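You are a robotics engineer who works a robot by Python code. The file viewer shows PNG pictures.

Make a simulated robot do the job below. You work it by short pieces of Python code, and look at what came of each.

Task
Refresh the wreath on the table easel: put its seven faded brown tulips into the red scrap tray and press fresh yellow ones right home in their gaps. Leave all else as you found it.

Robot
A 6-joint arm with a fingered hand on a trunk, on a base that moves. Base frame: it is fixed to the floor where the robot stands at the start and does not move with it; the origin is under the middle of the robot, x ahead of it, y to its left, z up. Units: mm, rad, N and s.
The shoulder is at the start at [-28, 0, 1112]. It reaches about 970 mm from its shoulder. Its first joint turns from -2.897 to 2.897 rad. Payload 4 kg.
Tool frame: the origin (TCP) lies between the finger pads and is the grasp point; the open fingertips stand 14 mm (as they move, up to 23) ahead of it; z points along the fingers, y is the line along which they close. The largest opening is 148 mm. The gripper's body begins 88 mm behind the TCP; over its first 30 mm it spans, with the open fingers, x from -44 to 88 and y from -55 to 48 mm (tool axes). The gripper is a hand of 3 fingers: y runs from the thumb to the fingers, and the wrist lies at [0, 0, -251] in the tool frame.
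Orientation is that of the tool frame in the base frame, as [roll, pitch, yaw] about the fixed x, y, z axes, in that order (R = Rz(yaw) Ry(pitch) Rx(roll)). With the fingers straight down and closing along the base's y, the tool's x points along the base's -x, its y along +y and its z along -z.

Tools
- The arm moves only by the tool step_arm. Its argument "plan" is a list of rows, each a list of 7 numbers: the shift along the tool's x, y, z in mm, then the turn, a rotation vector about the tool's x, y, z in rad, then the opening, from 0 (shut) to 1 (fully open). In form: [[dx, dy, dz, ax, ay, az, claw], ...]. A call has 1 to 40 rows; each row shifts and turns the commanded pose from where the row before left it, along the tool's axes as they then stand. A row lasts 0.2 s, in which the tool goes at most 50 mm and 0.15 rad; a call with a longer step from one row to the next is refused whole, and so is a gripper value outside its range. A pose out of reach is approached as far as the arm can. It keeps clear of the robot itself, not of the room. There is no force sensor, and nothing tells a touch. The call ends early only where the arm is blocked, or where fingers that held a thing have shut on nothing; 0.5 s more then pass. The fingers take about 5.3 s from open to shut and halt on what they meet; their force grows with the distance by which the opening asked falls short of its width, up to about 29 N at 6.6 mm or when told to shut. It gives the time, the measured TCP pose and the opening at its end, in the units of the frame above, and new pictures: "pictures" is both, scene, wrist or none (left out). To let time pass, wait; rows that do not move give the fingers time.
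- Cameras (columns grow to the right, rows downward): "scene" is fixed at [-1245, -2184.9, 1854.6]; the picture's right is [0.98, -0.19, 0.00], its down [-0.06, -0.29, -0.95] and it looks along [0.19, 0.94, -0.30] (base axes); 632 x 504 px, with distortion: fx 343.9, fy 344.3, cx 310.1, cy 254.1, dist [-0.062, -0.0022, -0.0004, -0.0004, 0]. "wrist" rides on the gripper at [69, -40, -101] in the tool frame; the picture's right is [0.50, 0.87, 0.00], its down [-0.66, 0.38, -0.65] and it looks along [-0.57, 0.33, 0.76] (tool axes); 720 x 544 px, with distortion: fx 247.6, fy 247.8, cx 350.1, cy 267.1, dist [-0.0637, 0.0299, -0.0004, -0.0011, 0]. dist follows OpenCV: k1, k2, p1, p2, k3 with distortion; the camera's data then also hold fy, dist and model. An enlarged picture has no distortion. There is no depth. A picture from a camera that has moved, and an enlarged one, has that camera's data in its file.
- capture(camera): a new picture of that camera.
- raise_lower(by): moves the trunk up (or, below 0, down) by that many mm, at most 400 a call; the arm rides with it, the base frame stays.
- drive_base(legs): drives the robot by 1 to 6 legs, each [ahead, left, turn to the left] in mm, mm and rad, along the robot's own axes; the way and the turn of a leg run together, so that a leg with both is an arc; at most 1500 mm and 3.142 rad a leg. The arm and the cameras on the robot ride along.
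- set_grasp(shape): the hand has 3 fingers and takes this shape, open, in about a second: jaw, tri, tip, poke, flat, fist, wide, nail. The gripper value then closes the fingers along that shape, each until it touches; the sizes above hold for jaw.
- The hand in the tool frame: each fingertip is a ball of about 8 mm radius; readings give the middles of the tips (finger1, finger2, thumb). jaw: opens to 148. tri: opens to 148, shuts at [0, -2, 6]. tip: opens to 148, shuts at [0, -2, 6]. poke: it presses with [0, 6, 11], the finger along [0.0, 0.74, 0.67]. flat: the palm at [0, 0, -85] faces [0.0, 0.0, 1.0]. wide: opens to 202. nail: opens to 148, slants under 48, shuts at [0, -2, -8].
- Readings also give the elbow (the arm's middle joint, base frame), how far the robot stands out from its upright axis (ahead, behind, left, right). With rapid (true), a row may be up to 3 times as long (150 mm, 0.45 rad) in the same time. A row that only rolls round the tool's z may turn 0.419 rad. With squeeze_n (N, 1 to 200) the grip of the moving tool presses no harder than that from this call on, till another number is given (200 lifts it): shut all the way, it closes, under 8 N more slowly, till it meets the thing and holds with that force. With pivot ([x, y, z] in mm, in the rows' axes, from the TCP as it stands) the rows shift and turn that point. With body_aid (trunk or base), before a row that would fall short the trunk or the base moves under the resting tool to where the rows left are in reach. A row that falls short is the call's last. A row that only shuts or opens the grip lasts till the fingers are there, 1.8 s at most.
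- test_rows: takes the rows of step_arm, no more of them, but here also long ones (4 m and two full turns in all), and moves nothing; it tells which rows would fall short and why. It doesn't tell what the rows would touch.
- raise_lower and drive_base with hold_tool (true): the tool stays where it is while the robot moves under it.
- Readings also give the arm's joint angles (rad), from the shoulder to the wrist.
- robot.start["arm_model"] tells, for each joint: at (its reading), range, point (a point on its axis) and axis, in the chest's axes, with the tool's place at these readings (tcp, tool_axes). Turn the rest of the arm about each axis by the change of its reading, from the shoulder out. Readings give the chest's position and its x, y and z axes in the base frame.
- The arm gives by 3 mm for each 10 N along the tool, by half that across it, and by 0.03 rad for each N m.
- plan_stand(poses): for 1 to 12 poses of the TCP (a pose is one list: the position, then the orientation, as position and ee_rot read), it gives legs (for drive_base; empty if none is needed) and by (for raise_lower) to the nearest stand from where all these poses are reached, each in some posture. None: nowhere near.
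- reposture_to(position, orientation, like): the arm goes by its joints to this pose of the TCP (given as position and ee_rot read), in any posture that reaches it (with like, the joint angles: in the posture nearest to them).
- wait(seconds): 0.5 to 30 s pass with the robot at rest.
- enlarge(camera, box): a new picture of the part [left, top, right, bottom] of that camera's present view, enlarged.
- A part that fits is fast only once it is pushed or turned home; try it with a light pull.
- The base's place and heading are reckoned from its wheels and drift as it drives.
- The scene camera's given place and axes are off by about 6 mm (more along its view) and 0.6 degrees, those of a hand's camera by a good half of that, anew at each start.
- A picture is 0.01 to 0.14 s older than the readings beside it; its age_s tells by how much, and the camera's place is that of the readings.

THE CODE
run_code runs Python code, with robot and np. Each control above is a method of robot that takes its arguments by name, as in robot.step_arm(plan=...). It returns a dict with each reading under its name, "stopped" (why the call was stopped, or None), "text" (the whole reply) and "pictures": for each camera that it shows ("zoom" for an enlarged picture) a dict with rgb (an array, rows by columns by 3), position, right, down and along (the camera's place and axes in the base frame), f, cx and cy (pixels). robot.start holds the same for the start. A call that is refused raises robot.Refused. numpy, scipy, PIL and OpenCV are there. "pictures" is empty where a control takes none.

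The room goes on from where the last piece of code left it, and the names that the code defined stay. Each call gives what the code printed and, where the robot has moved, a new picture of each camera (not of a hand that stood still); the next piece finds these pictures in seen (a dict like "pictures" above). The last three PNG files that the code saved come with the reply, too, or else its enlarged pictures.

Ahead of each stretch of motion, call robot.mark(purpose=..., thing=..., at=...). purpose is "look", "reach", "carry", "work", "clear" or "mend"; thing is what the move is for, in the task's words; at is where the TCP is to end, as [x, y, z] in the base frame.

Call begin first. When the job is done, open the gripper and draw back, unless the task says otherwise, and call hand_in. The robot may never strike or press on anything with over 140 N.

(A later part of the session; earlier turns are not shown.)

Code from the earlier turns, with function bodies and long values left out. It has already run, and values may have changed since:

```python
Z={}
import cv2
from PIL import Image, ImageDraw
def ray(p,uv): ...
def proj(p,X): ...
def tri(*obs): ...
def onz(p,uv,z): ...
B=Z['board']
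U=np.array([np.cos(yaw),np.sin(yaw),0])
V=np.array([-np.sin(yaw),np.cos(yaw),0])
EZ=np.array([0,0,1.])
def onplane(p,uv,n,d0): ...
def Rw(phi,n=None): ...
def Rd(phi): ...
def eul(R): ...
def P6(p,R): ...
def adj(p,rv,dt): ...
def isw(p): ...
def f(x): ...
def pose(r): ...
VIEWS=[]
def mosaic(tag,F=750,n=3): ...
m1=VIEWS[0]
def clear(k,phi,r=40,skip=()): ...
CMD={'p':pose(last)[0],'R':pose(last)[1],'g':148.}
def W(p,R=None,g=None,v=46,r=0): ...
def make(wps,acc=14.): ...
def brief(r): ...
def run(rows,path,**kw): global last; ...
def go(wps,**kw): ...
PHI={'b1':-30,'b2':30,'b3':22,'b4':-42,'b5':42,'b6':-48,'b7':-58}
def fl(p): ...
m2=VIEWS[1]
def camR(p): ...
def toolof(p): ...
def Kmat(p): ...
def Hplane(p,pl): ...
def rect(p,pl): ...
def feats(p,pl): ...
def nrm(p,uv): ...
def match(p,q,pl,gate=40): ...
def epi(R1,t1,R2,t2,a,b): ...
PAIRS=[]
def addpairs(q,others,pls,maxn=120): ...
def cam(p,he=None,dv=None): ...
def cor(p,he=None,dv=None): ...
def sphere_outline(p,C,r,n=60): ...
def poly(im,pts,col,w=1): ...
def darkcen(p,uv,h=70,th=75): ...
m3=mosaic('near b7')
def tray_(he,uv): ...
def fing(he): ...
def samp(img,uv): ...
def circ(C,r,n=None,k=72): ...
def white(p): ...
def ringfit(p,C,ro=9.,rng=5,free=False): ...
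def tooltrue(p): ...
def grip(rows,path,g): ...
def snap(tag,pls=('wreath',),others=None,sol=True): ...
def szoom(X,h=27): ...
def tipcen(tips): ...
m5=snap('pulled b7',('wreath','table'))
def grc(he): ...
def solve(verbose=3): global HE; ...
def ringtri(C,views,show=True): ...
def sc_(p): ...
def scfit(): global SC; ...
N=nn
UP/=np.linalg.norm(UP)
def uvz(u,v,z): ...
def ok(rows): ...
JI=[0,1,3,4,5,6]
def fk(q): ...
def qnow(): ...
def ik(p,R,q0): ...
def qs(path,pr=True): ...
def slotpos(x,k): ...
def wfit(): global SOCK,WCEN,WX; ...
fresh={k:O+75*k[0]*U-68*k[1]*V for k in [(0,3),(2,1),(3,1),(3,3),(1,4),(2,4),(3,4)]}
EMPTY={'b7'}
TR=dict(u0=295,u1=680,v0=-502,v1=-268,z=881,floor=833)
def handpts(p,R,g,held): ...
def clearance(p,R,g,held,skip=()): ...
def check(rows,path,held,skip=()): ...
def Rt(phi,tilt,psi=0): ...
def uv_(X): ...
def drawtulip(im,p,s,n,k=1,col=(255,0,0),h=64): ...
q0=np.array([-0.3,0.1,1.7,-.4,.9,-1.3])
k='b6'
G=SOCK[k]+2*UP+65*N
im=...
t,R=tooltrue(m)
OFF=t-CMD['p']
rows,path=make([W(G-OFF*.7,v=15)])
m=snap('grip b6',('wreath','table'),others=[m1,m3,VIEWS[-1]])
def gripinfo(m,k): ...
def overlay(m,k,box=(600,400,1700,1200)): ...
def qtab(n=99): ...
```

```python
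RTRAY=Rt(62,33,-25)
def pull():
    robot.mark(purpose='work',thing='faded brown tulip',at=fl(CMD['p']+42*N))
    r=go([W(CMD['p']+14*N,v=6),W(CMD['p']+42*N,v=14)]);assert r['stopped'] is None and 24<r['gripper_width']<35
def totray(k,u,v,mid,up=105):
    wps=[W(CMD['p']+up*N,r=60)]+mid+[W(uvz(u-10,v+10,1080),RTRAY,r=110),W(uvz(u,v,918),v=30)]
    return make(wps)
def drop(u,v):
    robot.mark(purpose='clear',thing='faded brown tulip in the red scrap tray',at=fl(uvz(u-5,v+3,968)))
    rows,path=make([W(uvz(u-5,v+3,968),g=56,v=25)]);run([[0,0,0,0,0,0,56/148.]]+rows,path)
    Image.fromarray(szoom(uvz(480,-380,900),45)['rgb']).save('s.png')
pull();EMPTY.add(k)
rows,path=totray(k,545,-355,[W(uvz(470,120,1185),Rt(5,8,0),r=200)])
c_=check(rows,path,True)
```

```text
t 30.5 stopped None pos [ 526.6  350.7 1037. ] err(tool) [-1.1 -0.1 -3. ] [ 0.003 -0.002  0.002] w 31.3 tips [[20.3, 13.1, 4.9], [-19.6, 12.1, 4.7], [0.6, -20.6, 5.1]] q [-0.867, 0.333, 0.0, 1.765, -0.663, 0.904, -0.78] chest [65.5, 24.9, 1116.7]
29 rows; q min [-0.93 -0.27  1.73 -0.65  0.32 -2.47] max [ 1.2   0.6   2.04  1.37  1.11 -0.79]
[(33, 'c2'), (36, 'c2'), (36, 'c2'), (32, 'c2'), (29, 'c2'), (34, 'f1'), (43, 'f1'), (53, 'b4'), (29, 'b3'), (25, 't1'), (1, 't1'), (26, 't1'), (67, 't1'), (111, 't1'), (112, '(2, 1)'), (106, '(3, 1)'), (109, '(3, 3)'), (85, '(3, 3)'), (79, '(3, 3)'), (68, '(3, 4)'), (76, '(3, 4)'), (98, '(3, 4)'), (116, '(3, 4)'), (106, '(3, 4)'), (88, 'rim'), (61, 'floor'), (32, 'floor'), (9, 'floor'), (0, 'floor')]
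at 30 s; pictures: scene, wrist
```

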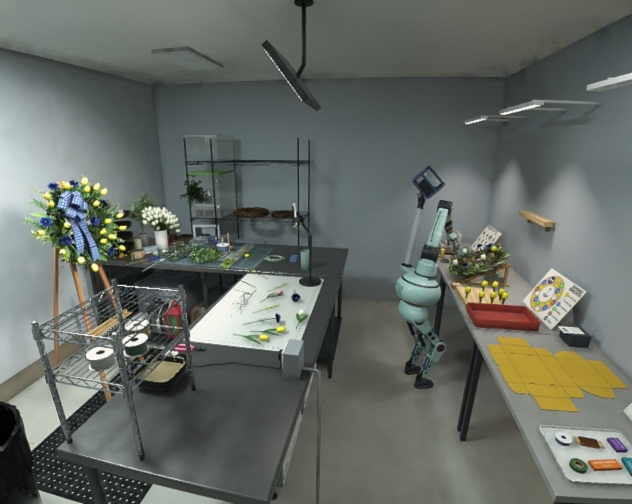

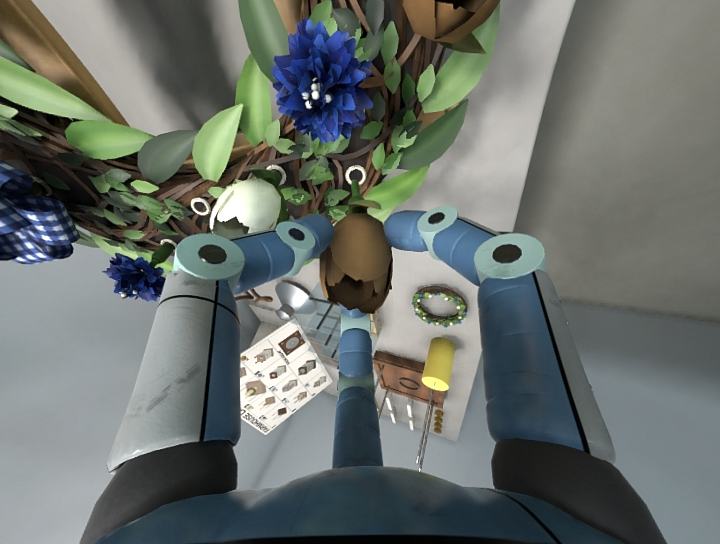

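```python
m=snap('out b6',('wreath','table'),others=[m1,m3,VIEWS[-1]]);m_out6=m
RTRAY=Rt(60,32,-15)
rows,path=totray(k,545,-365,[W(uvz(470,140,1225),Rt(0,8,0),r=180)])
def safe(rows,path,held,skip=(),lim=15):
    good=check(rows,path,held,skip);return good and min(clearance(p,R,g,held,tuple(skip)+('floor',))[0] for p,R,g in path)>=lim
if safe(rows,path,True):
    robot.mark(purpose='carry',thing='faded brown tulip to the red scrap tray',at=fl(path[-1][0]))
    r=run(rows,path)
    if r['stopped'] is None: drop(545,-365)
```

```text
HE [4.618 1.757 3.422] [-5.695  0.256  9.721] sd [1.403 1.362 1.784] [0.656 0.437 1.815]
7 pre b6 [-0.9  1.1 -0.7] [-0.  -0.5 -0.1]
8 grip b6 [-0.5 -0.1 -0.6] [ 0.7 -0.4 -0.2]
9 out b6 [ 1.  -0.2 -0.5] [0.4 0.  0.1]
pairs [(1, 9, 82, 0.46), (1, 9, 120, 0.3), (3, 9, 37, 0.4), (3, 9, 96, 0.35), (8, 9, 120, 0.4), (8, 9, 120, 0.28)]
cam-derived minus cmd (tool) [-0.788 -0.386 -2.415] [ 5.157 -1.355  2.23 ]
30 rows; q min [-0.93 -0.27  1.73 -0.65  0.46 -2.37] max [ 1.25  0.64  1.99  1.2   1.16 -0.79]
[(33, 'c2'), (36, 'c2'), (36, 'c2'), (36, 'c2'), (35, 'c2'), (46, 'f1'), (54, 'f1'), (73, 'b4'), (56, 'b3'), (53, 't1'), (34, 't1'), (41, 't1'), (68, 't1'), (104, 't1'), (143, 't1'), (132, '(3, 1)'), (128, '(3, 1)'), (114, '(3, 3)'), (95, '(3, 3)'), (87, '(3, 4)'), (76, '(3, 4)'), (86, '(3, 4)'), (105, '(3, 4)'), (118, 'rim'), (104, 'rim'), (86, 'rim'), (59, 'floor'), (30, 'floor'), (8, 'floor'), (-1, 'floor')]
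t 36.7 stopped None pos [ 379.5 -534.9  919.6] err(tool) [ 0.5  2.2 -1.1] [ 0.003 -0.     0.001] w 31.9 tips [[19.5, 11.5, 4.8], [-20.3, 11.4, 5.1], [0.6, -20.6, 5.1]] q [1.223, 0.637, 0.0, 1.773, 1.185, 0.456, -2.346] chest [65.5, 24.7, 1116.7]
t 38.9 stopped None pos [ 374.5 -530.9  968.6] err(tool) [ 0.3  0.4 -0.6] [ 0.003 -0.     0.001] w 57.4 tips [[30.9, 18.2, 5.8], [-30.7, 18.2, 6.0], [-0.1, -36.4, 5.8]] q [1.243, 0.541, 0.0, 1.778, 1.026, 0.508, -2.183] chest [65.4, 24.9, 1116.7]
at 39 s; pictures: scene, wrist, s.png
```

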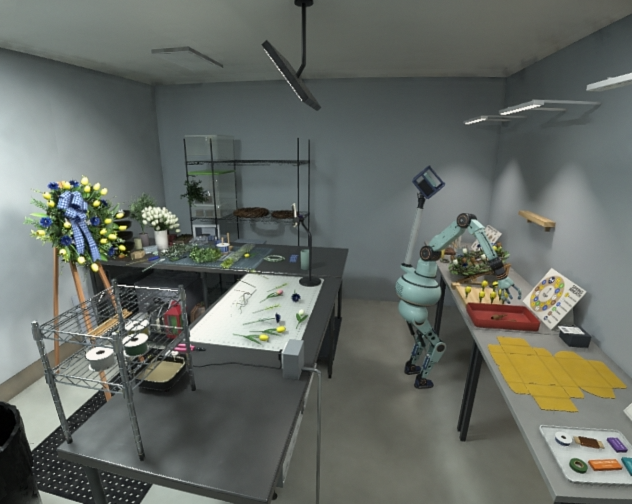

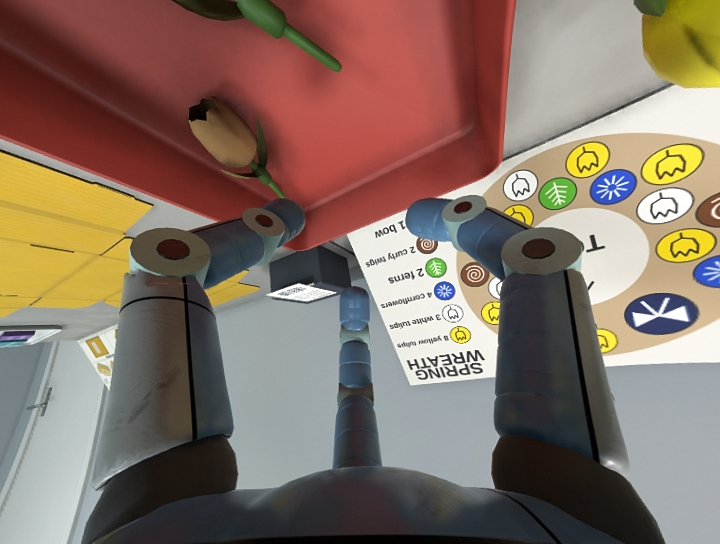

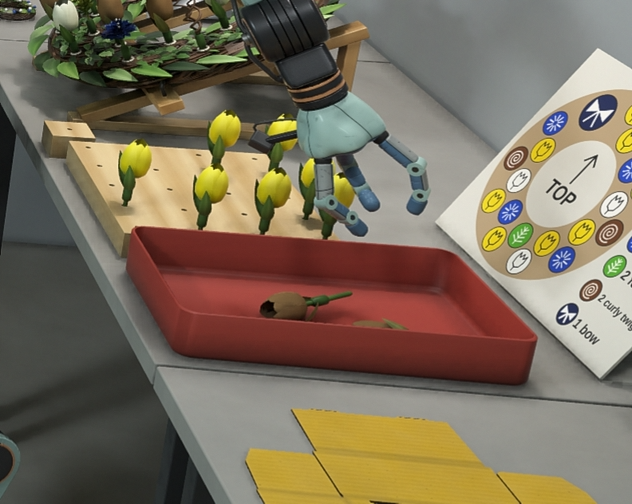

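```python
k='b5';G=SOCK[k]+1*UP+66*N
rows,path=make([W(uvz(510,-270,1080),Rt(58,22,-15),g=50,r=110),W(uvz(425,130,1120),Rt(50,4,0),r=200),W(G+95*N,Rw(PHI[k]),r=50),W(G+40*N,v=28),W(G,v=16)])
robot.mark(purpose='reach',thing='faded brown tulip',at=fl(G))
if safe(rows,path,False,skip=(k,),lim=-8):
    run(*grip(rows,path,0))
    m=snap('grip '+k,('wreath','table'),others=[m1,m3,m_out6]);gripinfo(m,k);overlay(m,k,(400,100,1900,1100))
```

```text
26 rows; q min [-0.93 -0.29  1.79 -0.86  0.51 -2.15] max [1.24 0.52 2.24 1.   0.92 1.06]
[(76, '(3, 4)'), (76, '(3, 4)'), (79, '(3, 4)'), (87, '(3, 4)'), (102, '(2, 4)'), (108, '(2, 4)'), (118, '(2, 4)'), (137, '(2, 4)'), (134, '(2, 1)'), (134, '(2, 1)'), (118, 't1'), (85, 't1'), (61, 't1'), (49, 't1'), (38, 't1'), (46, 't1'), (55, 'b3'), (52, 'f1'), (42, 'f1'), (41, 'f1'), (37, 'f1'), (25, 'f1'), (11, 'f1'), (4, 'f1'), (0, 'f1'), (-1, 'f1')]
t 46.2 stopped None pos [462.2 278.1 973. ] err(tool) [-1.  -0.9 -0.5] [0.004 0.003 0.003] w 37.5 tips [[20.4, 11.7, 4.0], [-16.0, 11.4, 4.4], [-0.4, -23.9, 3.6]] q [-0.846, 0.232, 0.0, 2.159, -0.852, 0.675, 1.045] chest [65.5, 24.8, 1116.7]
HE [5.195 1.916 3.238] [-4.987 -0.163  8.642] sd [1.352 1.345 1.735] [0.45  0.324 1.669]
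8 grip b6 [-0.5 -0.1 -0.6] [ 0.7 -0.5 -0.2]
9 out b6 [ 1.  -0.2 -0.5] [ 0.4 -0.1  0.2]
10 grip b5 [-0.   0.   0.4] [ 0.1  0.4 -0. ]
pairs [(1, 10, 15, 8.18), (9, 10, 20, 0.55)]
cam-derived minus cmd (tool) [-2.421 -0.311  0.044] [2.652 4.978 3.997]
tipcen [ 2.308 -1.606 22.458] rel socket (UP,V,N) [-0.262 -1.254 60.284] socket in tool [ 2.495 -0.517 65.983]
at 46 s; pictures: scene, wrist, m.png
```

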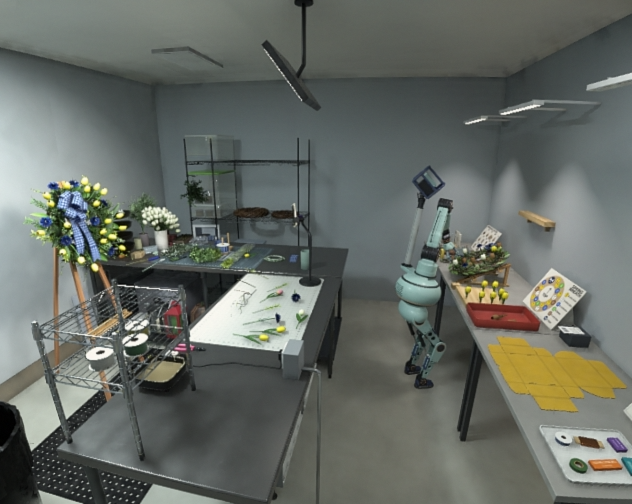

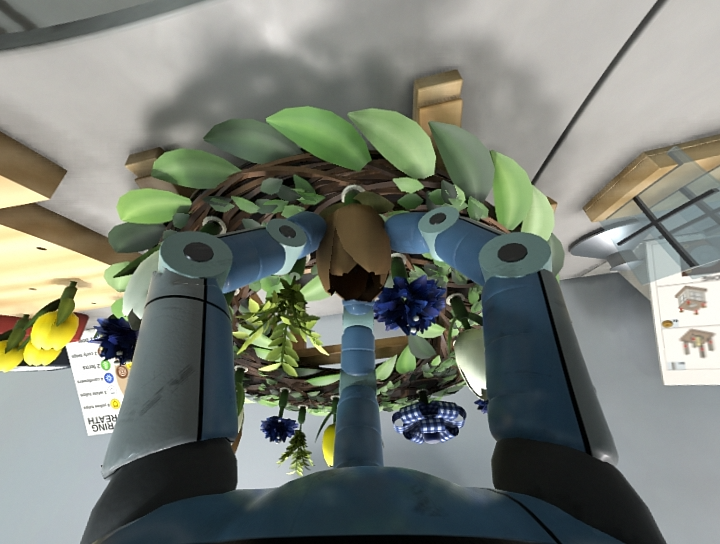

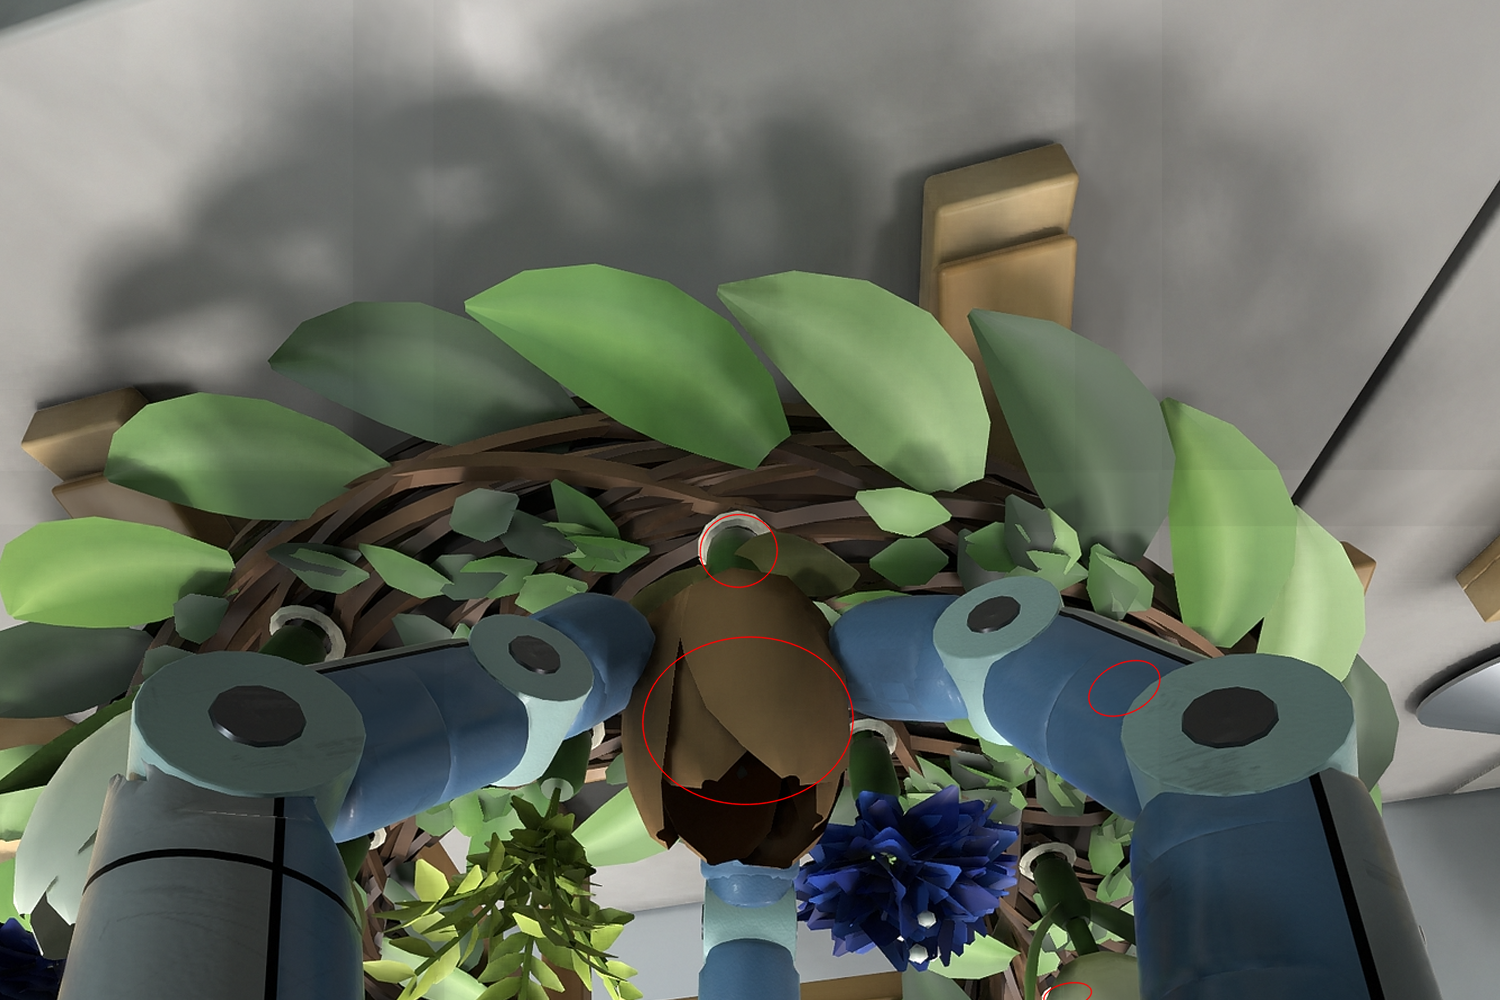

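```python
def prune(th=1.5):
    PAIRS[:]=[P for P in PAIRS if 1e3*np.median(abs(epi(*cam(P[0]),*cam(P[1]),P[3],P[4])))<th]
prune()
pull();EMPTY.add(k)
m=snap('out '+k,('wreath','table'),others=[m1,m_out6,VIEWS[-1],Z['w1']]);OUT={'b6':m_out6,'b7':m5,k:m};overlay(m,k,(400,100,1900,1100))
rows,path=totray(k,565,-335,[W(uvz(450,110,1205),Rt(50,4,0),r=180)],up=110)
if safe(rows,path,True):
    robot.mark(purpose='carry',thing='faded brown tulip to the red scrap tray',at=fl(path[-1][0]))
    r=run(rows,path)
    if r['stopped'] is None: drop(565,-335)
```

```text
t 47.8 stopped stopped in row 5: the held thing left the tool; the commanded pose is now the measured one pos [ 448.   287.3 1011.6] err(tool) [ 1.   2.3 -0.5] [0.    0.002 0.002] w 15.6 tips [[11.7, 5.9, 4.4], [-6.4, 2.9, 3.0], [0.0, -13.8, 4.3]] q [-0.902, 0.154, 0.0, 2.138, -0.766, 0.773, 0.979] chest [65.5, 24.9, 1116.7]
time_s: 47.8
position: [448.0, 287.3, 1011.6]
ee_rot: [2.849, 0.302, 1.996]
gripper_width: 15.6
shape: jaw
fingertips: [[11.7, 5.9, 4.4], [-6.4, 2.9, 3.0], [0.0, -13.8, 4.3]]
joint angles: [-0.902, 0.154, 0.0, 2.138, -0.766, 0.773, 0.979]
elbow: [208.0, 98.2, 1462.4]
joints allow a turn about the tool's z of: [1.92, -4.014]
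trunk travel left (down, up): [-263.0, 54.0]
robot x, y, heading: [120.3, 24.8, -0.007]
stands out: [358.0, 286.0, 360.0, 260.0]
chest position: [65.5, 24.9, 1116.7]
chest axes: [[0.9895, -0.0033, -0.1442], [0.0034, 1.0, 0.0], [0.1442, -0.0005, 0.9896]]
stopped in row 5: the held thing left the tool; the commanded pose is now the measured one
Traceback (most recent call last):
  File "code37", line 5, in <module>
    pull();EMPTY.add(k)
    ~~~~^^
  File "code34", line 5, in pull
    r=go([W(CMD['p']+14*N,v=6),W(CMD['p']+42*N,v=14)]);assert r['stopped'] is None and 24<r['gripper_width']<35
                                                              ^^^^^^^^^^^^^^^^^^^^^^^^^^^^^^^^^^^^^^^^^^^^^^^^^
AssertionError
at 48 s; pictures: scene, wrist
```

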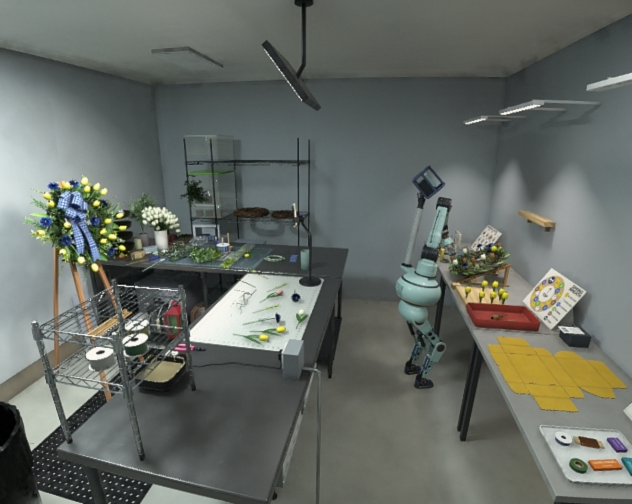

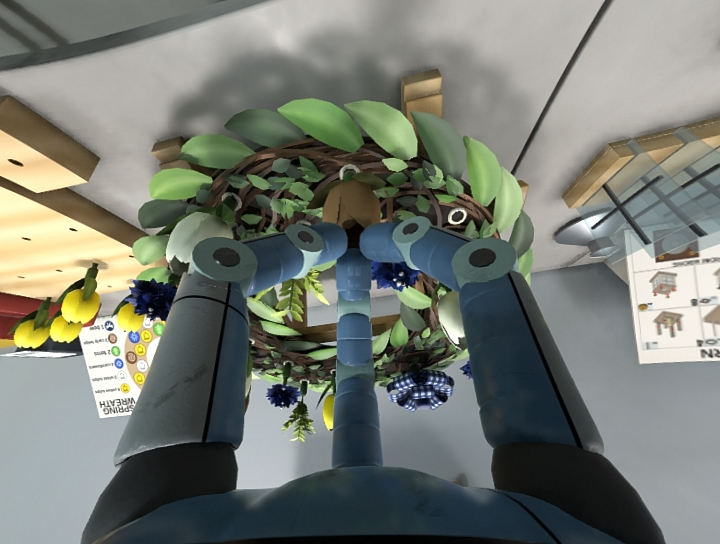

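```python
def resync(m):
    t,R=tooltrue(m);CMD['p'],CMD['R']=t,R
m=snap('slip '+k,('wreath','table'),others=[m1,m_out6,VIEWS[-1],Z['w1']]);prune();resync(m);overlay(m,k,(400,100,1900,1100));m_slip=m
OUT={'b6':m_out6,'b7':m5}
Image.fromarray(szoom(G+40*U)['rgb']).resize((1264,1008),Image.LANCZOS).save('s.png')
```

```text
HE [5.42  2.308 3.952] [-5.095 -0.134  8.386] sd [1.058 1.287 1.542] [0.391 0.284 1.588]
9 out b6 [ 1.1 -0.2 -0.7] [ 0.4 -0.   0.2]
10 grip b5 [-0.5  0.2  1.5] [-0.1  0.3  0.1]
11 slip b5 [ 0.1 -0.2  0.1] [ 0.3  0.  -0.4]
pairs [(1, 11, 25, 0.52), (1, 11, 15, 0.85), (9, 11, 66, 0.42), (10, 11, 120, 0.4), (10, 11, 67, 0.36), (0, 11, 32, 0.28)]
cam-derived minus cmd (tool) [-0.752  1.645 -1.619] [2.386 4.052 1.771]
at 48 s; pictures: m.png, s.png
```

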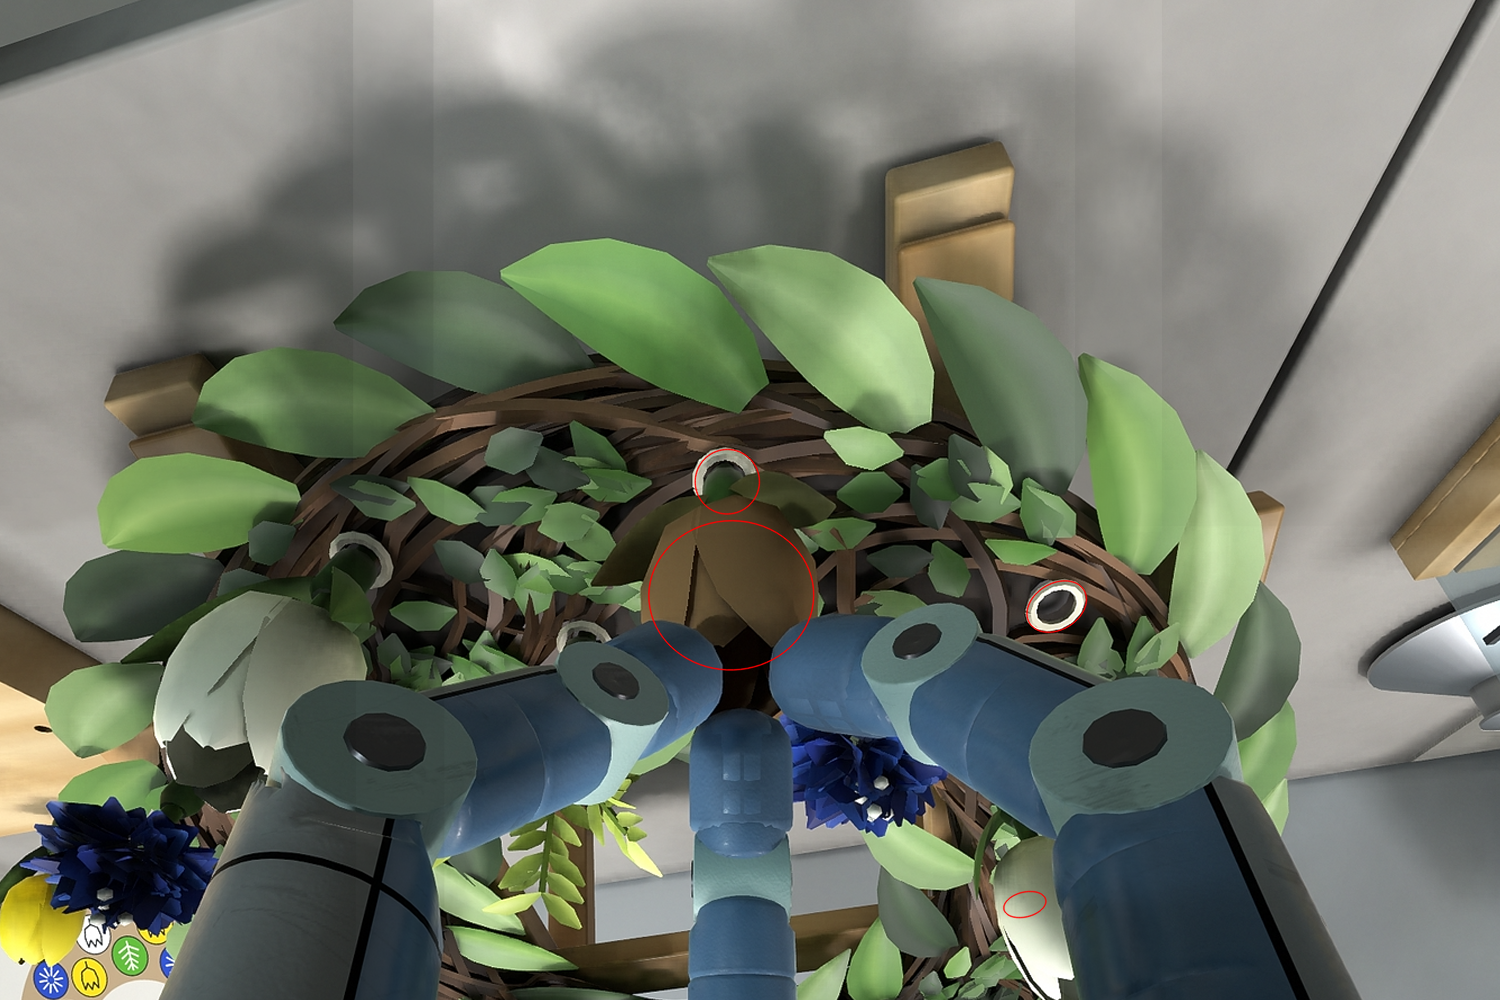

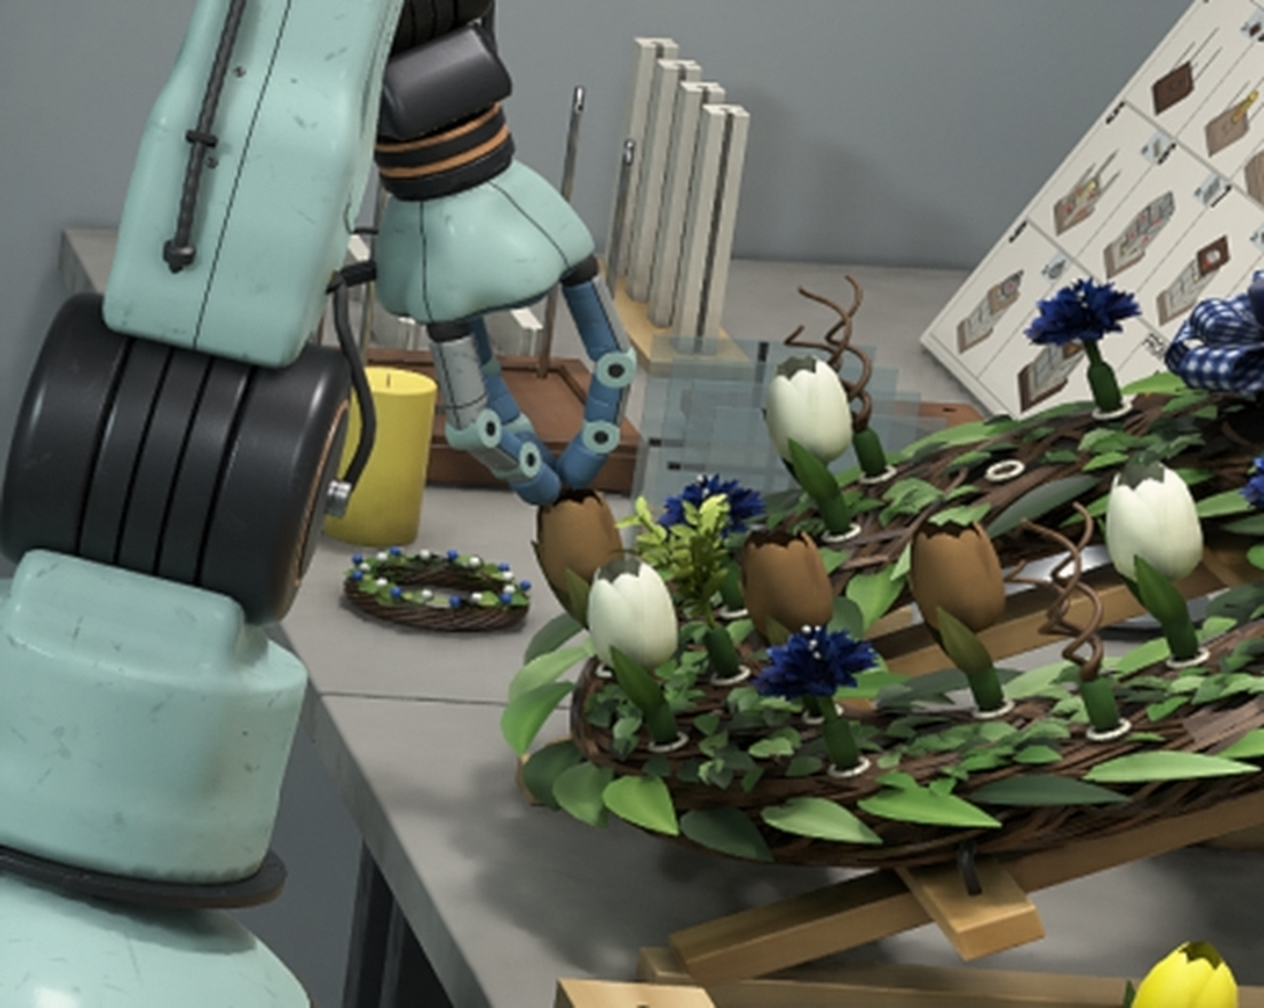

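```python
G=SOCK[k]+57*N-0.5*V
robot.mark(purpose='mend',thing='faded brown tulip',at=fl(G))
rows,path=make([W(G,Rw(PHI[k]),g=48,v=15)])
rows=[[0,0,0,0,0,0,48/148]]+rows
run(*grip(rows,path,0),squeeze_n=28)
m=snap('regrip '+k,('wreath',),others=[m_slip,m_out6]);gripinfo(m,k);overlay(m,k,(400,100,1900,1100))
Image.fromarray(szoom(G+40*U)['rgb']).resize((1264,1008),Image.LANCZOS).save('s.png')
```

```text
t 51.7 stopped None pos [465.5 277.1 961.6] err(tool) [-0.2 -0.7  2.3] [0.    0.002 0.002] w 34.0 tips [[21.0, 13.4, 4.1], [-17.1, 10.4, 3.9], [0.1, -20.6, 3.7]] q [-0.836, 0.257, 0.0, 2.166, -0.888, 0.649, 1.079] chest [65.9, 24.9, 1116.7]
HE [5.427 2.245 3.859] [-4.967 -0.183  8.355] sd [1.055 1.281 1.539] [0.368 0.272 1.578]
10 grip b5 [-0.6  0.3  1.7] [-0.2  0.1  0.1]
11 slip b5 [ 0.  -0.1  0.4] [ 0.2 -0.2 -0.4]
12 regrip b5 [ 0.3 -0.3 -0.9] [0.3 0.5 0.1]
pairs [(11, 12, 120, 0.42), (9, 12, 19, 0.6)]
cam-derived minus cmd (tool) [-2.483 -0.938  1.915] [1.896 4.602 0.279]
tipcen [ 2.795  1.167 21.933] rel socket (UP,V,N) [ 0.046  0.314 49.483] socket in tool [ 2.272  0.852 55.182]
at 52 s; pictures: scene, wrist, m.png, s.png
```

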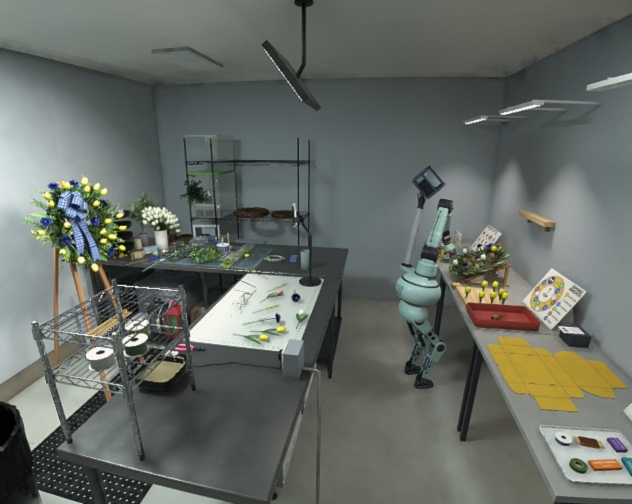

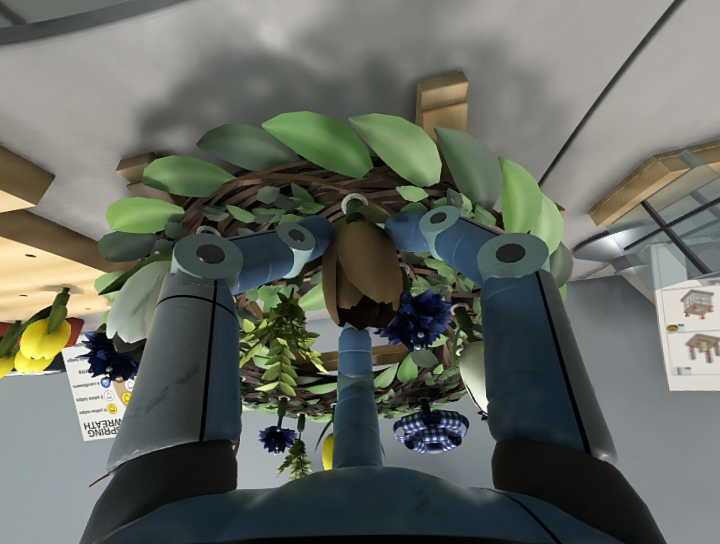

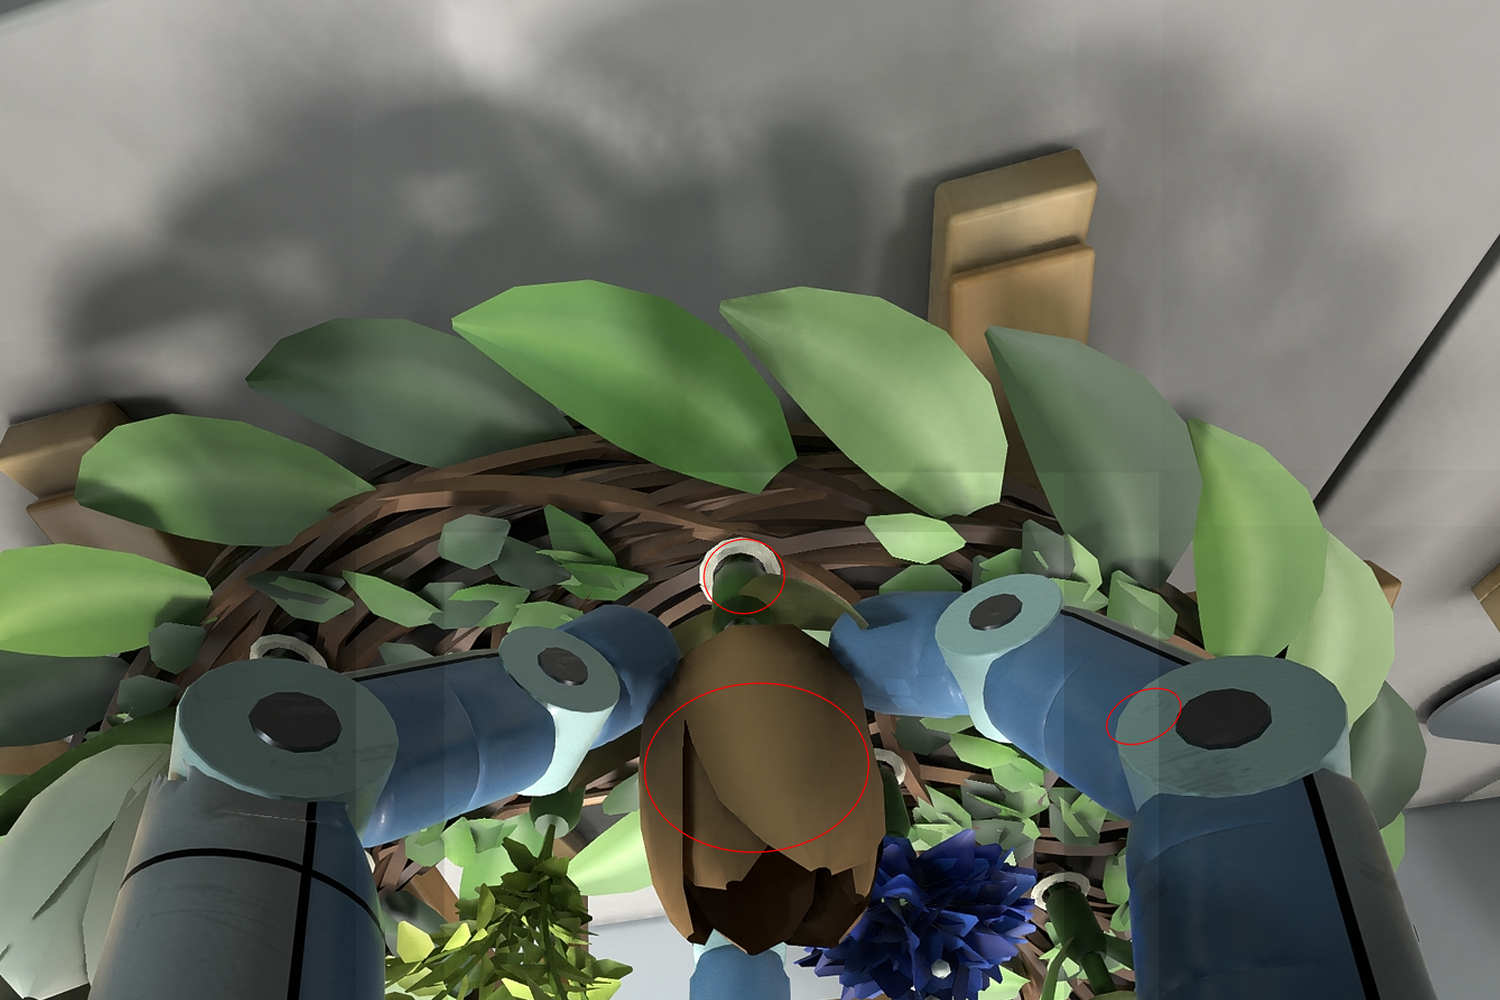

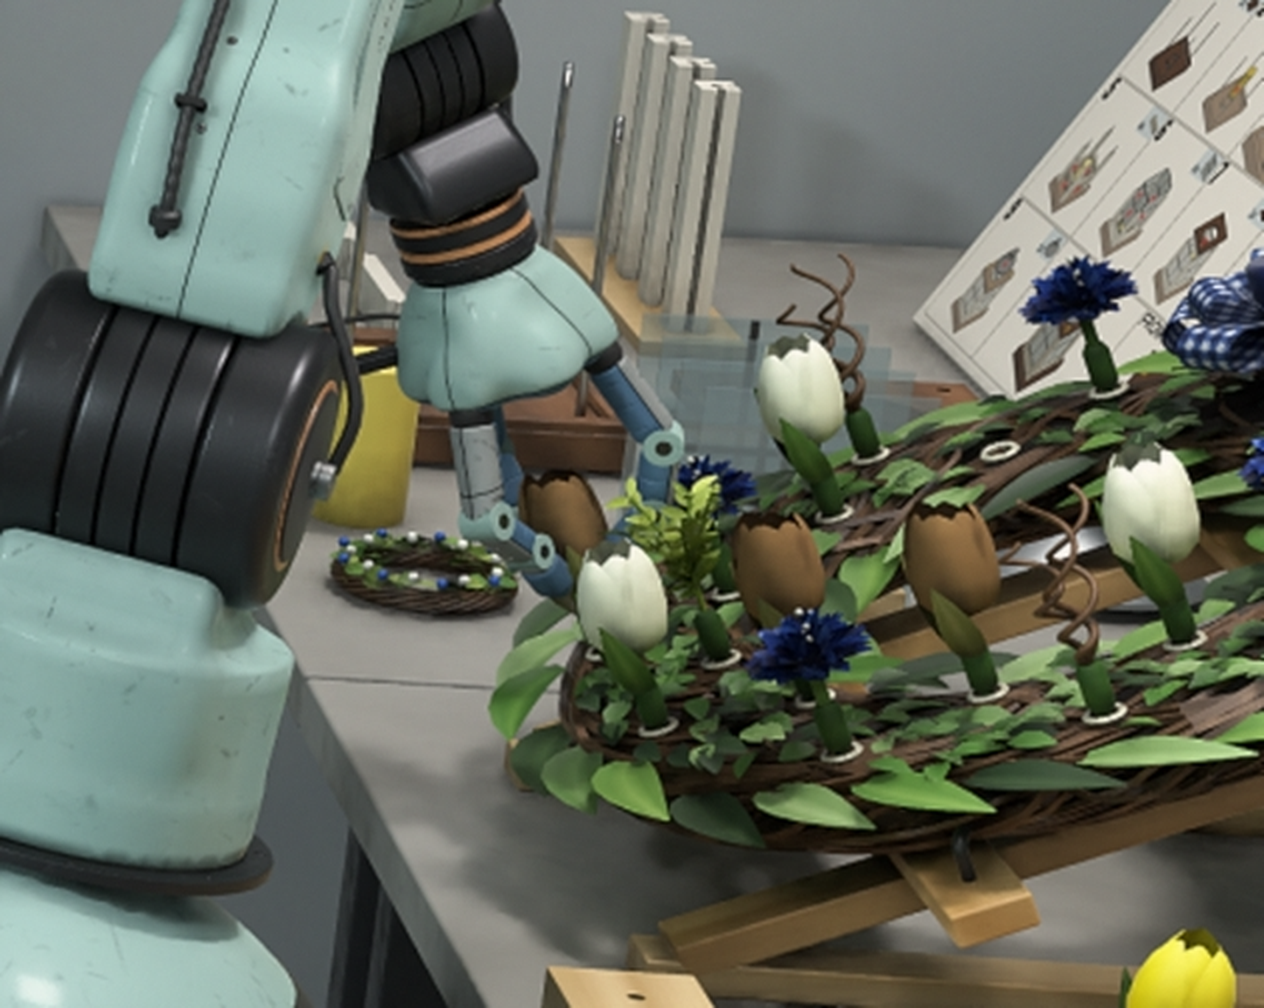

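```python
def pull():
    robot.mark(purpose='work',thing='faded brown tulip',at=fl(CMD['p']+44*N))
    r=go([W(CMD['p']+12*N,v=4),W(CMD['p']+44*N,v=12)]);assert r['stopped'] is None and 18<tipcen(r['fingertips'])[2]<25
pull();EMPTY.add(k)
m=snap('out '+k,('wreath',),others=[m1,m_out6,m_slip,Z['w1']]);prune();OUT[k]=m;overlay(m,k,(400,100,1900,1100));gripinfo(m,k)
Image.fromarray(szoom(G+40*U)['rgb']).resize((1264,1008),Image.LANCZOS).save('s.png')
```

```text
t 53.6 stopped None pos [ 448.5  286.3 1003.3] err(tool) [2.  1.  0.4] [-0.     0.003  0.001] w 12.6 tips [[6.4, 5.5, 0.9], [-2.3, 4.6, 1.4], [-0.1, -10.6, 4.1]] q [-0.899, 0.168, 0.0, 2.15, -0.787, 0.752, 1.004] chest [65.6, 24.9, 1116.7]
Traceback (most recent call last):
  File "code40", line 5, in <module>
    pull();EMPTY.add(k)
    ~~~~^^
  File "code40", line 4, in pull
    r=go([W(CMD['p']+12*N,v=4),W(CMD['p']+44*N,v=12)]);assert r['stopped'] is None and 18<tipcen(r['fingertips'])[2]<25
                                                              ^^^^^^^^^^^^^^^^^^^^^^^^^^^^^^^^^^^^^^^^^^^^^^^^^^^^^^^^^
AssertionError
at 54 s; pictures: scene, wrist
```

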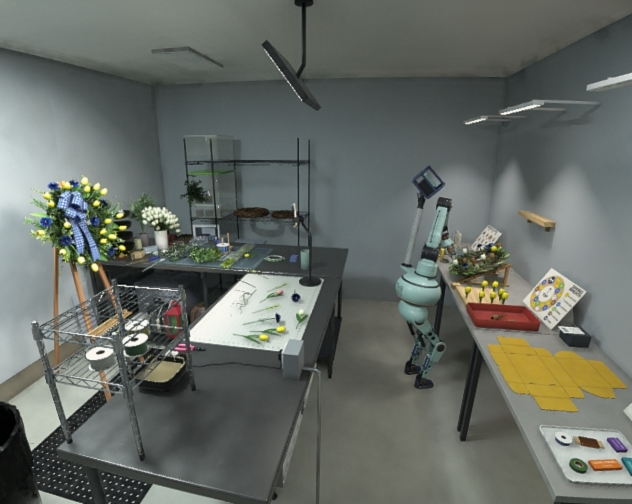

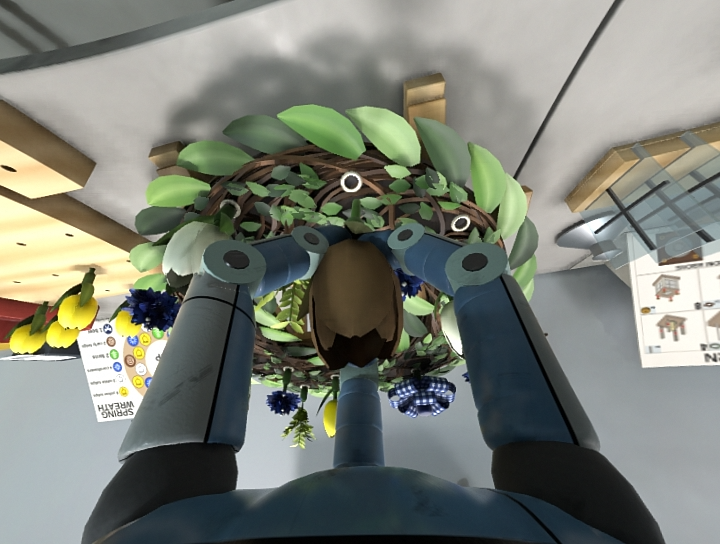

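```python
EMPTY.add(k)
m=snap('out '+k,('wreath',),others=[m1,m_out6,m_slip,Z['w1']]);prune();OUT[k]=m;overlay(m,k,(400,200,1900,1300));gripinfo(m,k)
z=szoom(G+40*U);Image.fromarray(z['rgb']).resize((1264,1008),Image.LANCZOS).save('s.png')
```

```text
HE [5.285 2.333 3.821] [-4.886 -0.246  8.276] sd [1.033 1.266 1.516] [0.355 0.262 1.563]
11 slip b5 [ 0.  -0.1  0.4] [ 0.1 -0.3 -0.4]
12 regrip b5 [ 0.3 -0.3 -1. ] [0.3 0.5 0.1]
13 out b5 [-0.1 -0.1  0.4] [0.1 0.3 0.2]
pairs [(1, 13, 16, 0.86), (9, 13, 35, 0.37), (0, 13, 32, 0.27)]
cam-derived minus cmd (tool) [0.706 0.008 1.396] [1.729 4.985 1.534]
tipcen [ 2.823 -2.418  8.688] rel socket (UP,V,N) [-4.201  0.023 94.156] socket in tool [-1.02   0.261 99.834]
at 54 s; pictures: m.png, s.png
```

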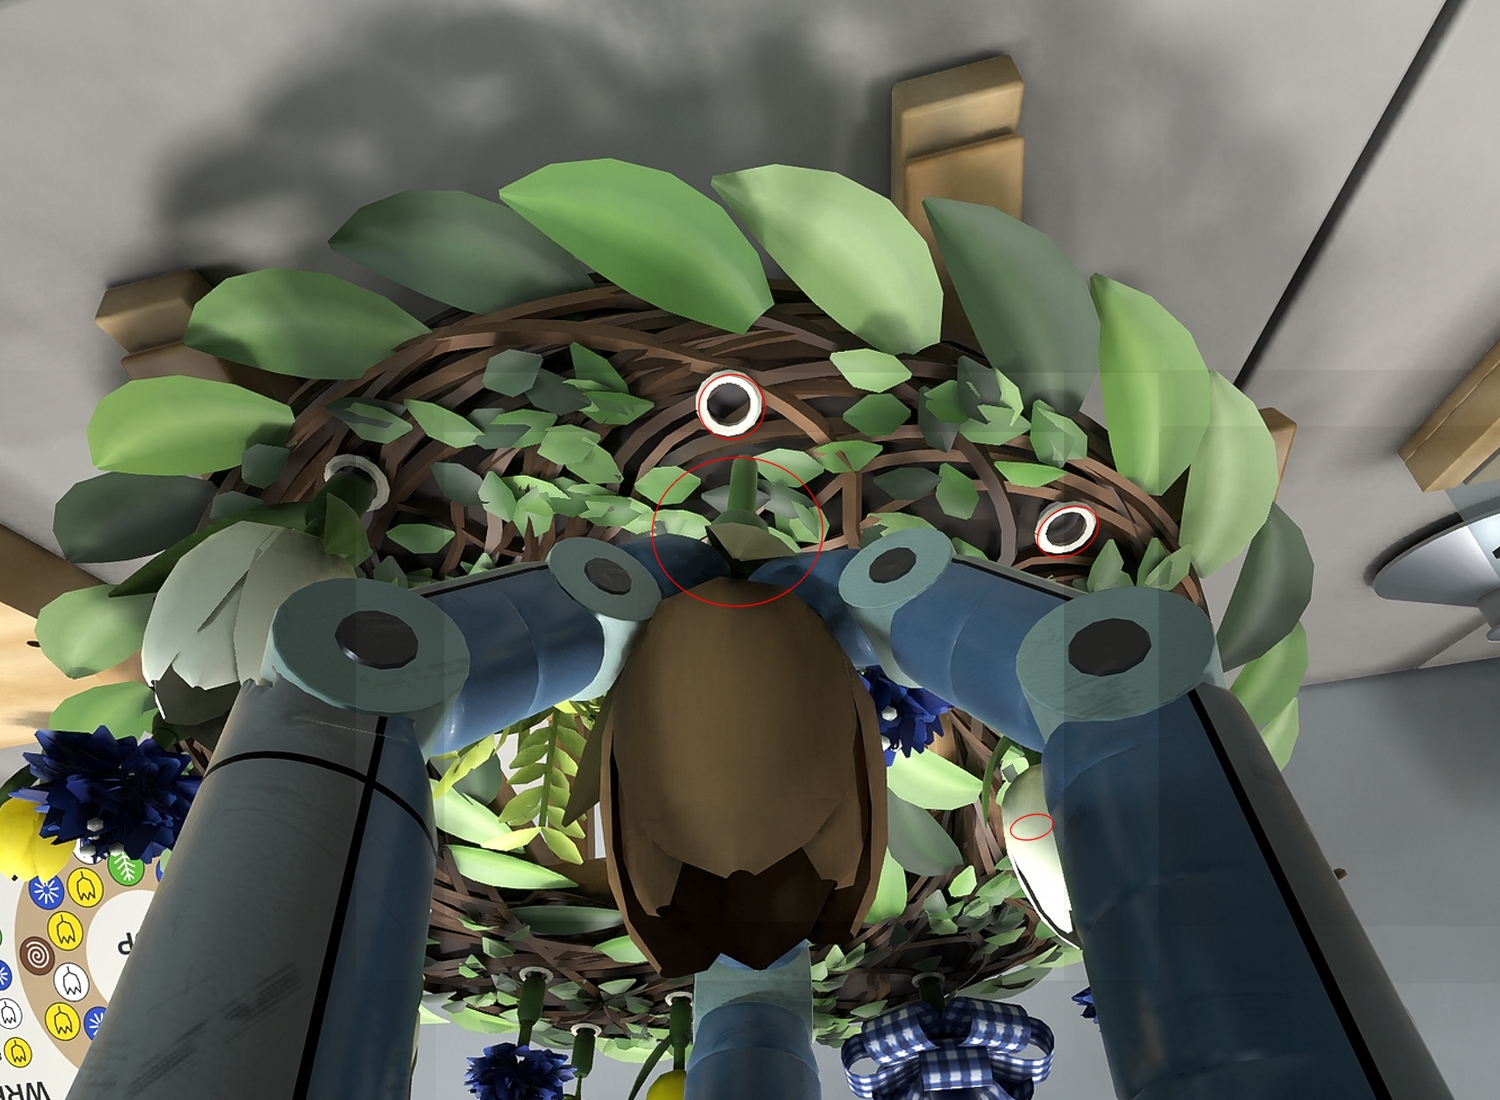

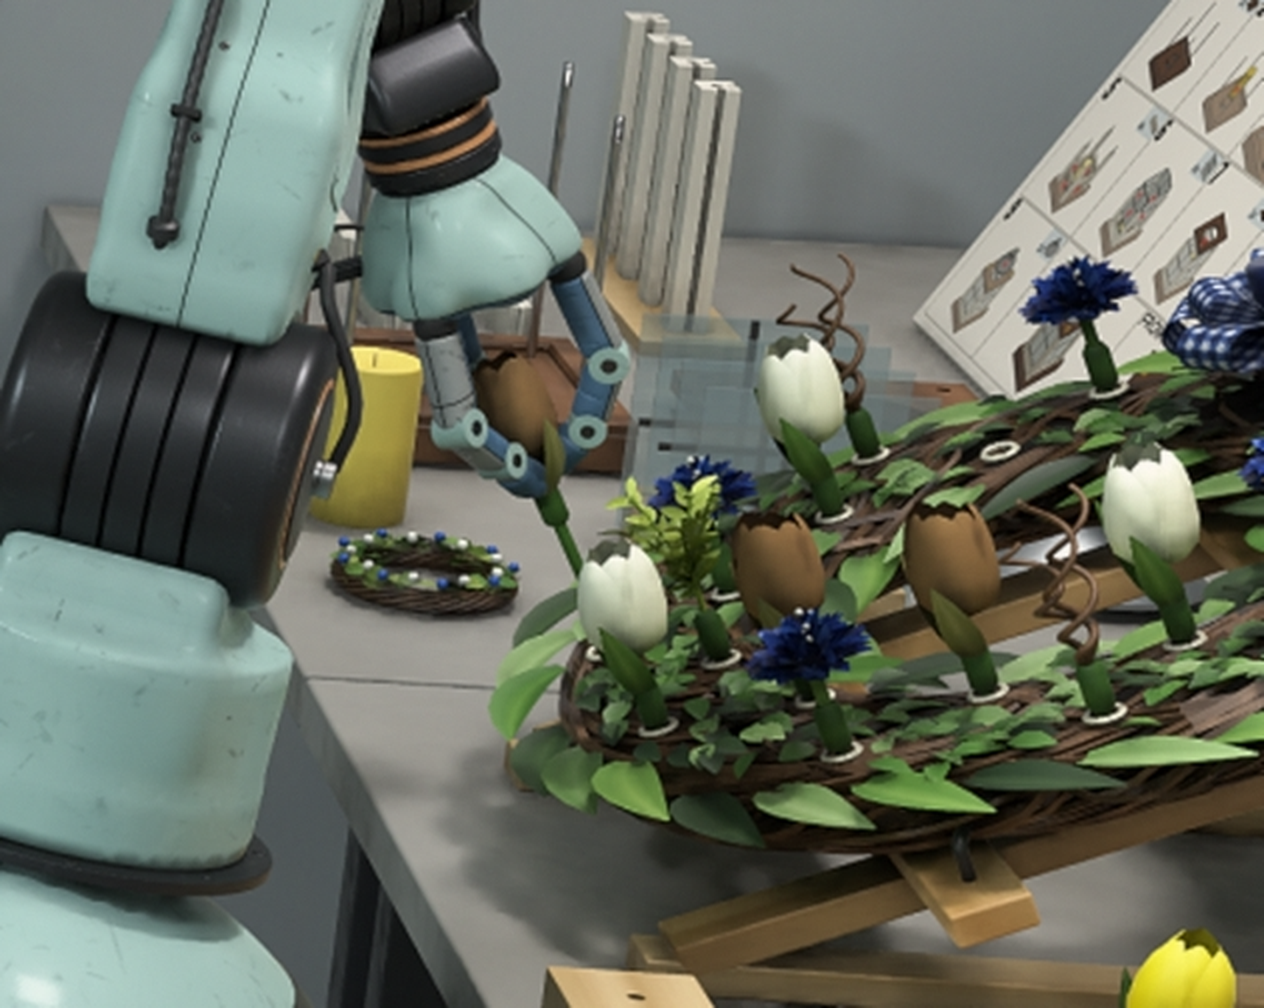

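```python
def totray(k,u,v,mid,up=105,z=918):
    return make([W(CMD['p']+up*N,r=60)]+mid+[W(uvz(u-10,v+10,1080),RTRAY,r=110),W(uvz(u,v,z),v=30)])
rows,path=totray(k,575,-345,[W(uvz(450,110,1200),Rt(50,4,0),r=180)],up=110,z=903)
if safe(rows,path,True):
    robot.mark(purpose='carry',thing='faded brown tulip to the red scrap tray',at=fl(path[-1][0]))
    r=run(rows,path)
    if r['stopped'] is None: drop(570,-345)
```

```text
28 rows; q min [-0.99 -0.33  1.75 -0.77  0.41 -2.35] max [1.18 0.67 2.15 1.24 1.12 0.99]
[(17, 'f1'), (24, 'f1'), (24, 'f1'), (15, 'f1'), (9, 'f1'), (31, 'f1'), (32, 'b4'), (39, 'b3'), (36, 't1'), (26, 't1'), (48, 't1'), (85, 't1'), (126, '(2, 1)'), (116, '(2, 1)'), (117, '(3, 1)'), (106, '(3, 3)'), (85, '(3, 3)'), (79, '(3, 4)'), (70, '(3, 4)'), (82, '(3, 4)'), (101, '(3, 4)'), (100, 'rim'), (76, 'rim'), (54, 'rim'), (41, 'rim'), (17, 'floor'), (-6, 'floor'), (-16, 'floor')]
at 54 s; pictures: scene, wrist
```

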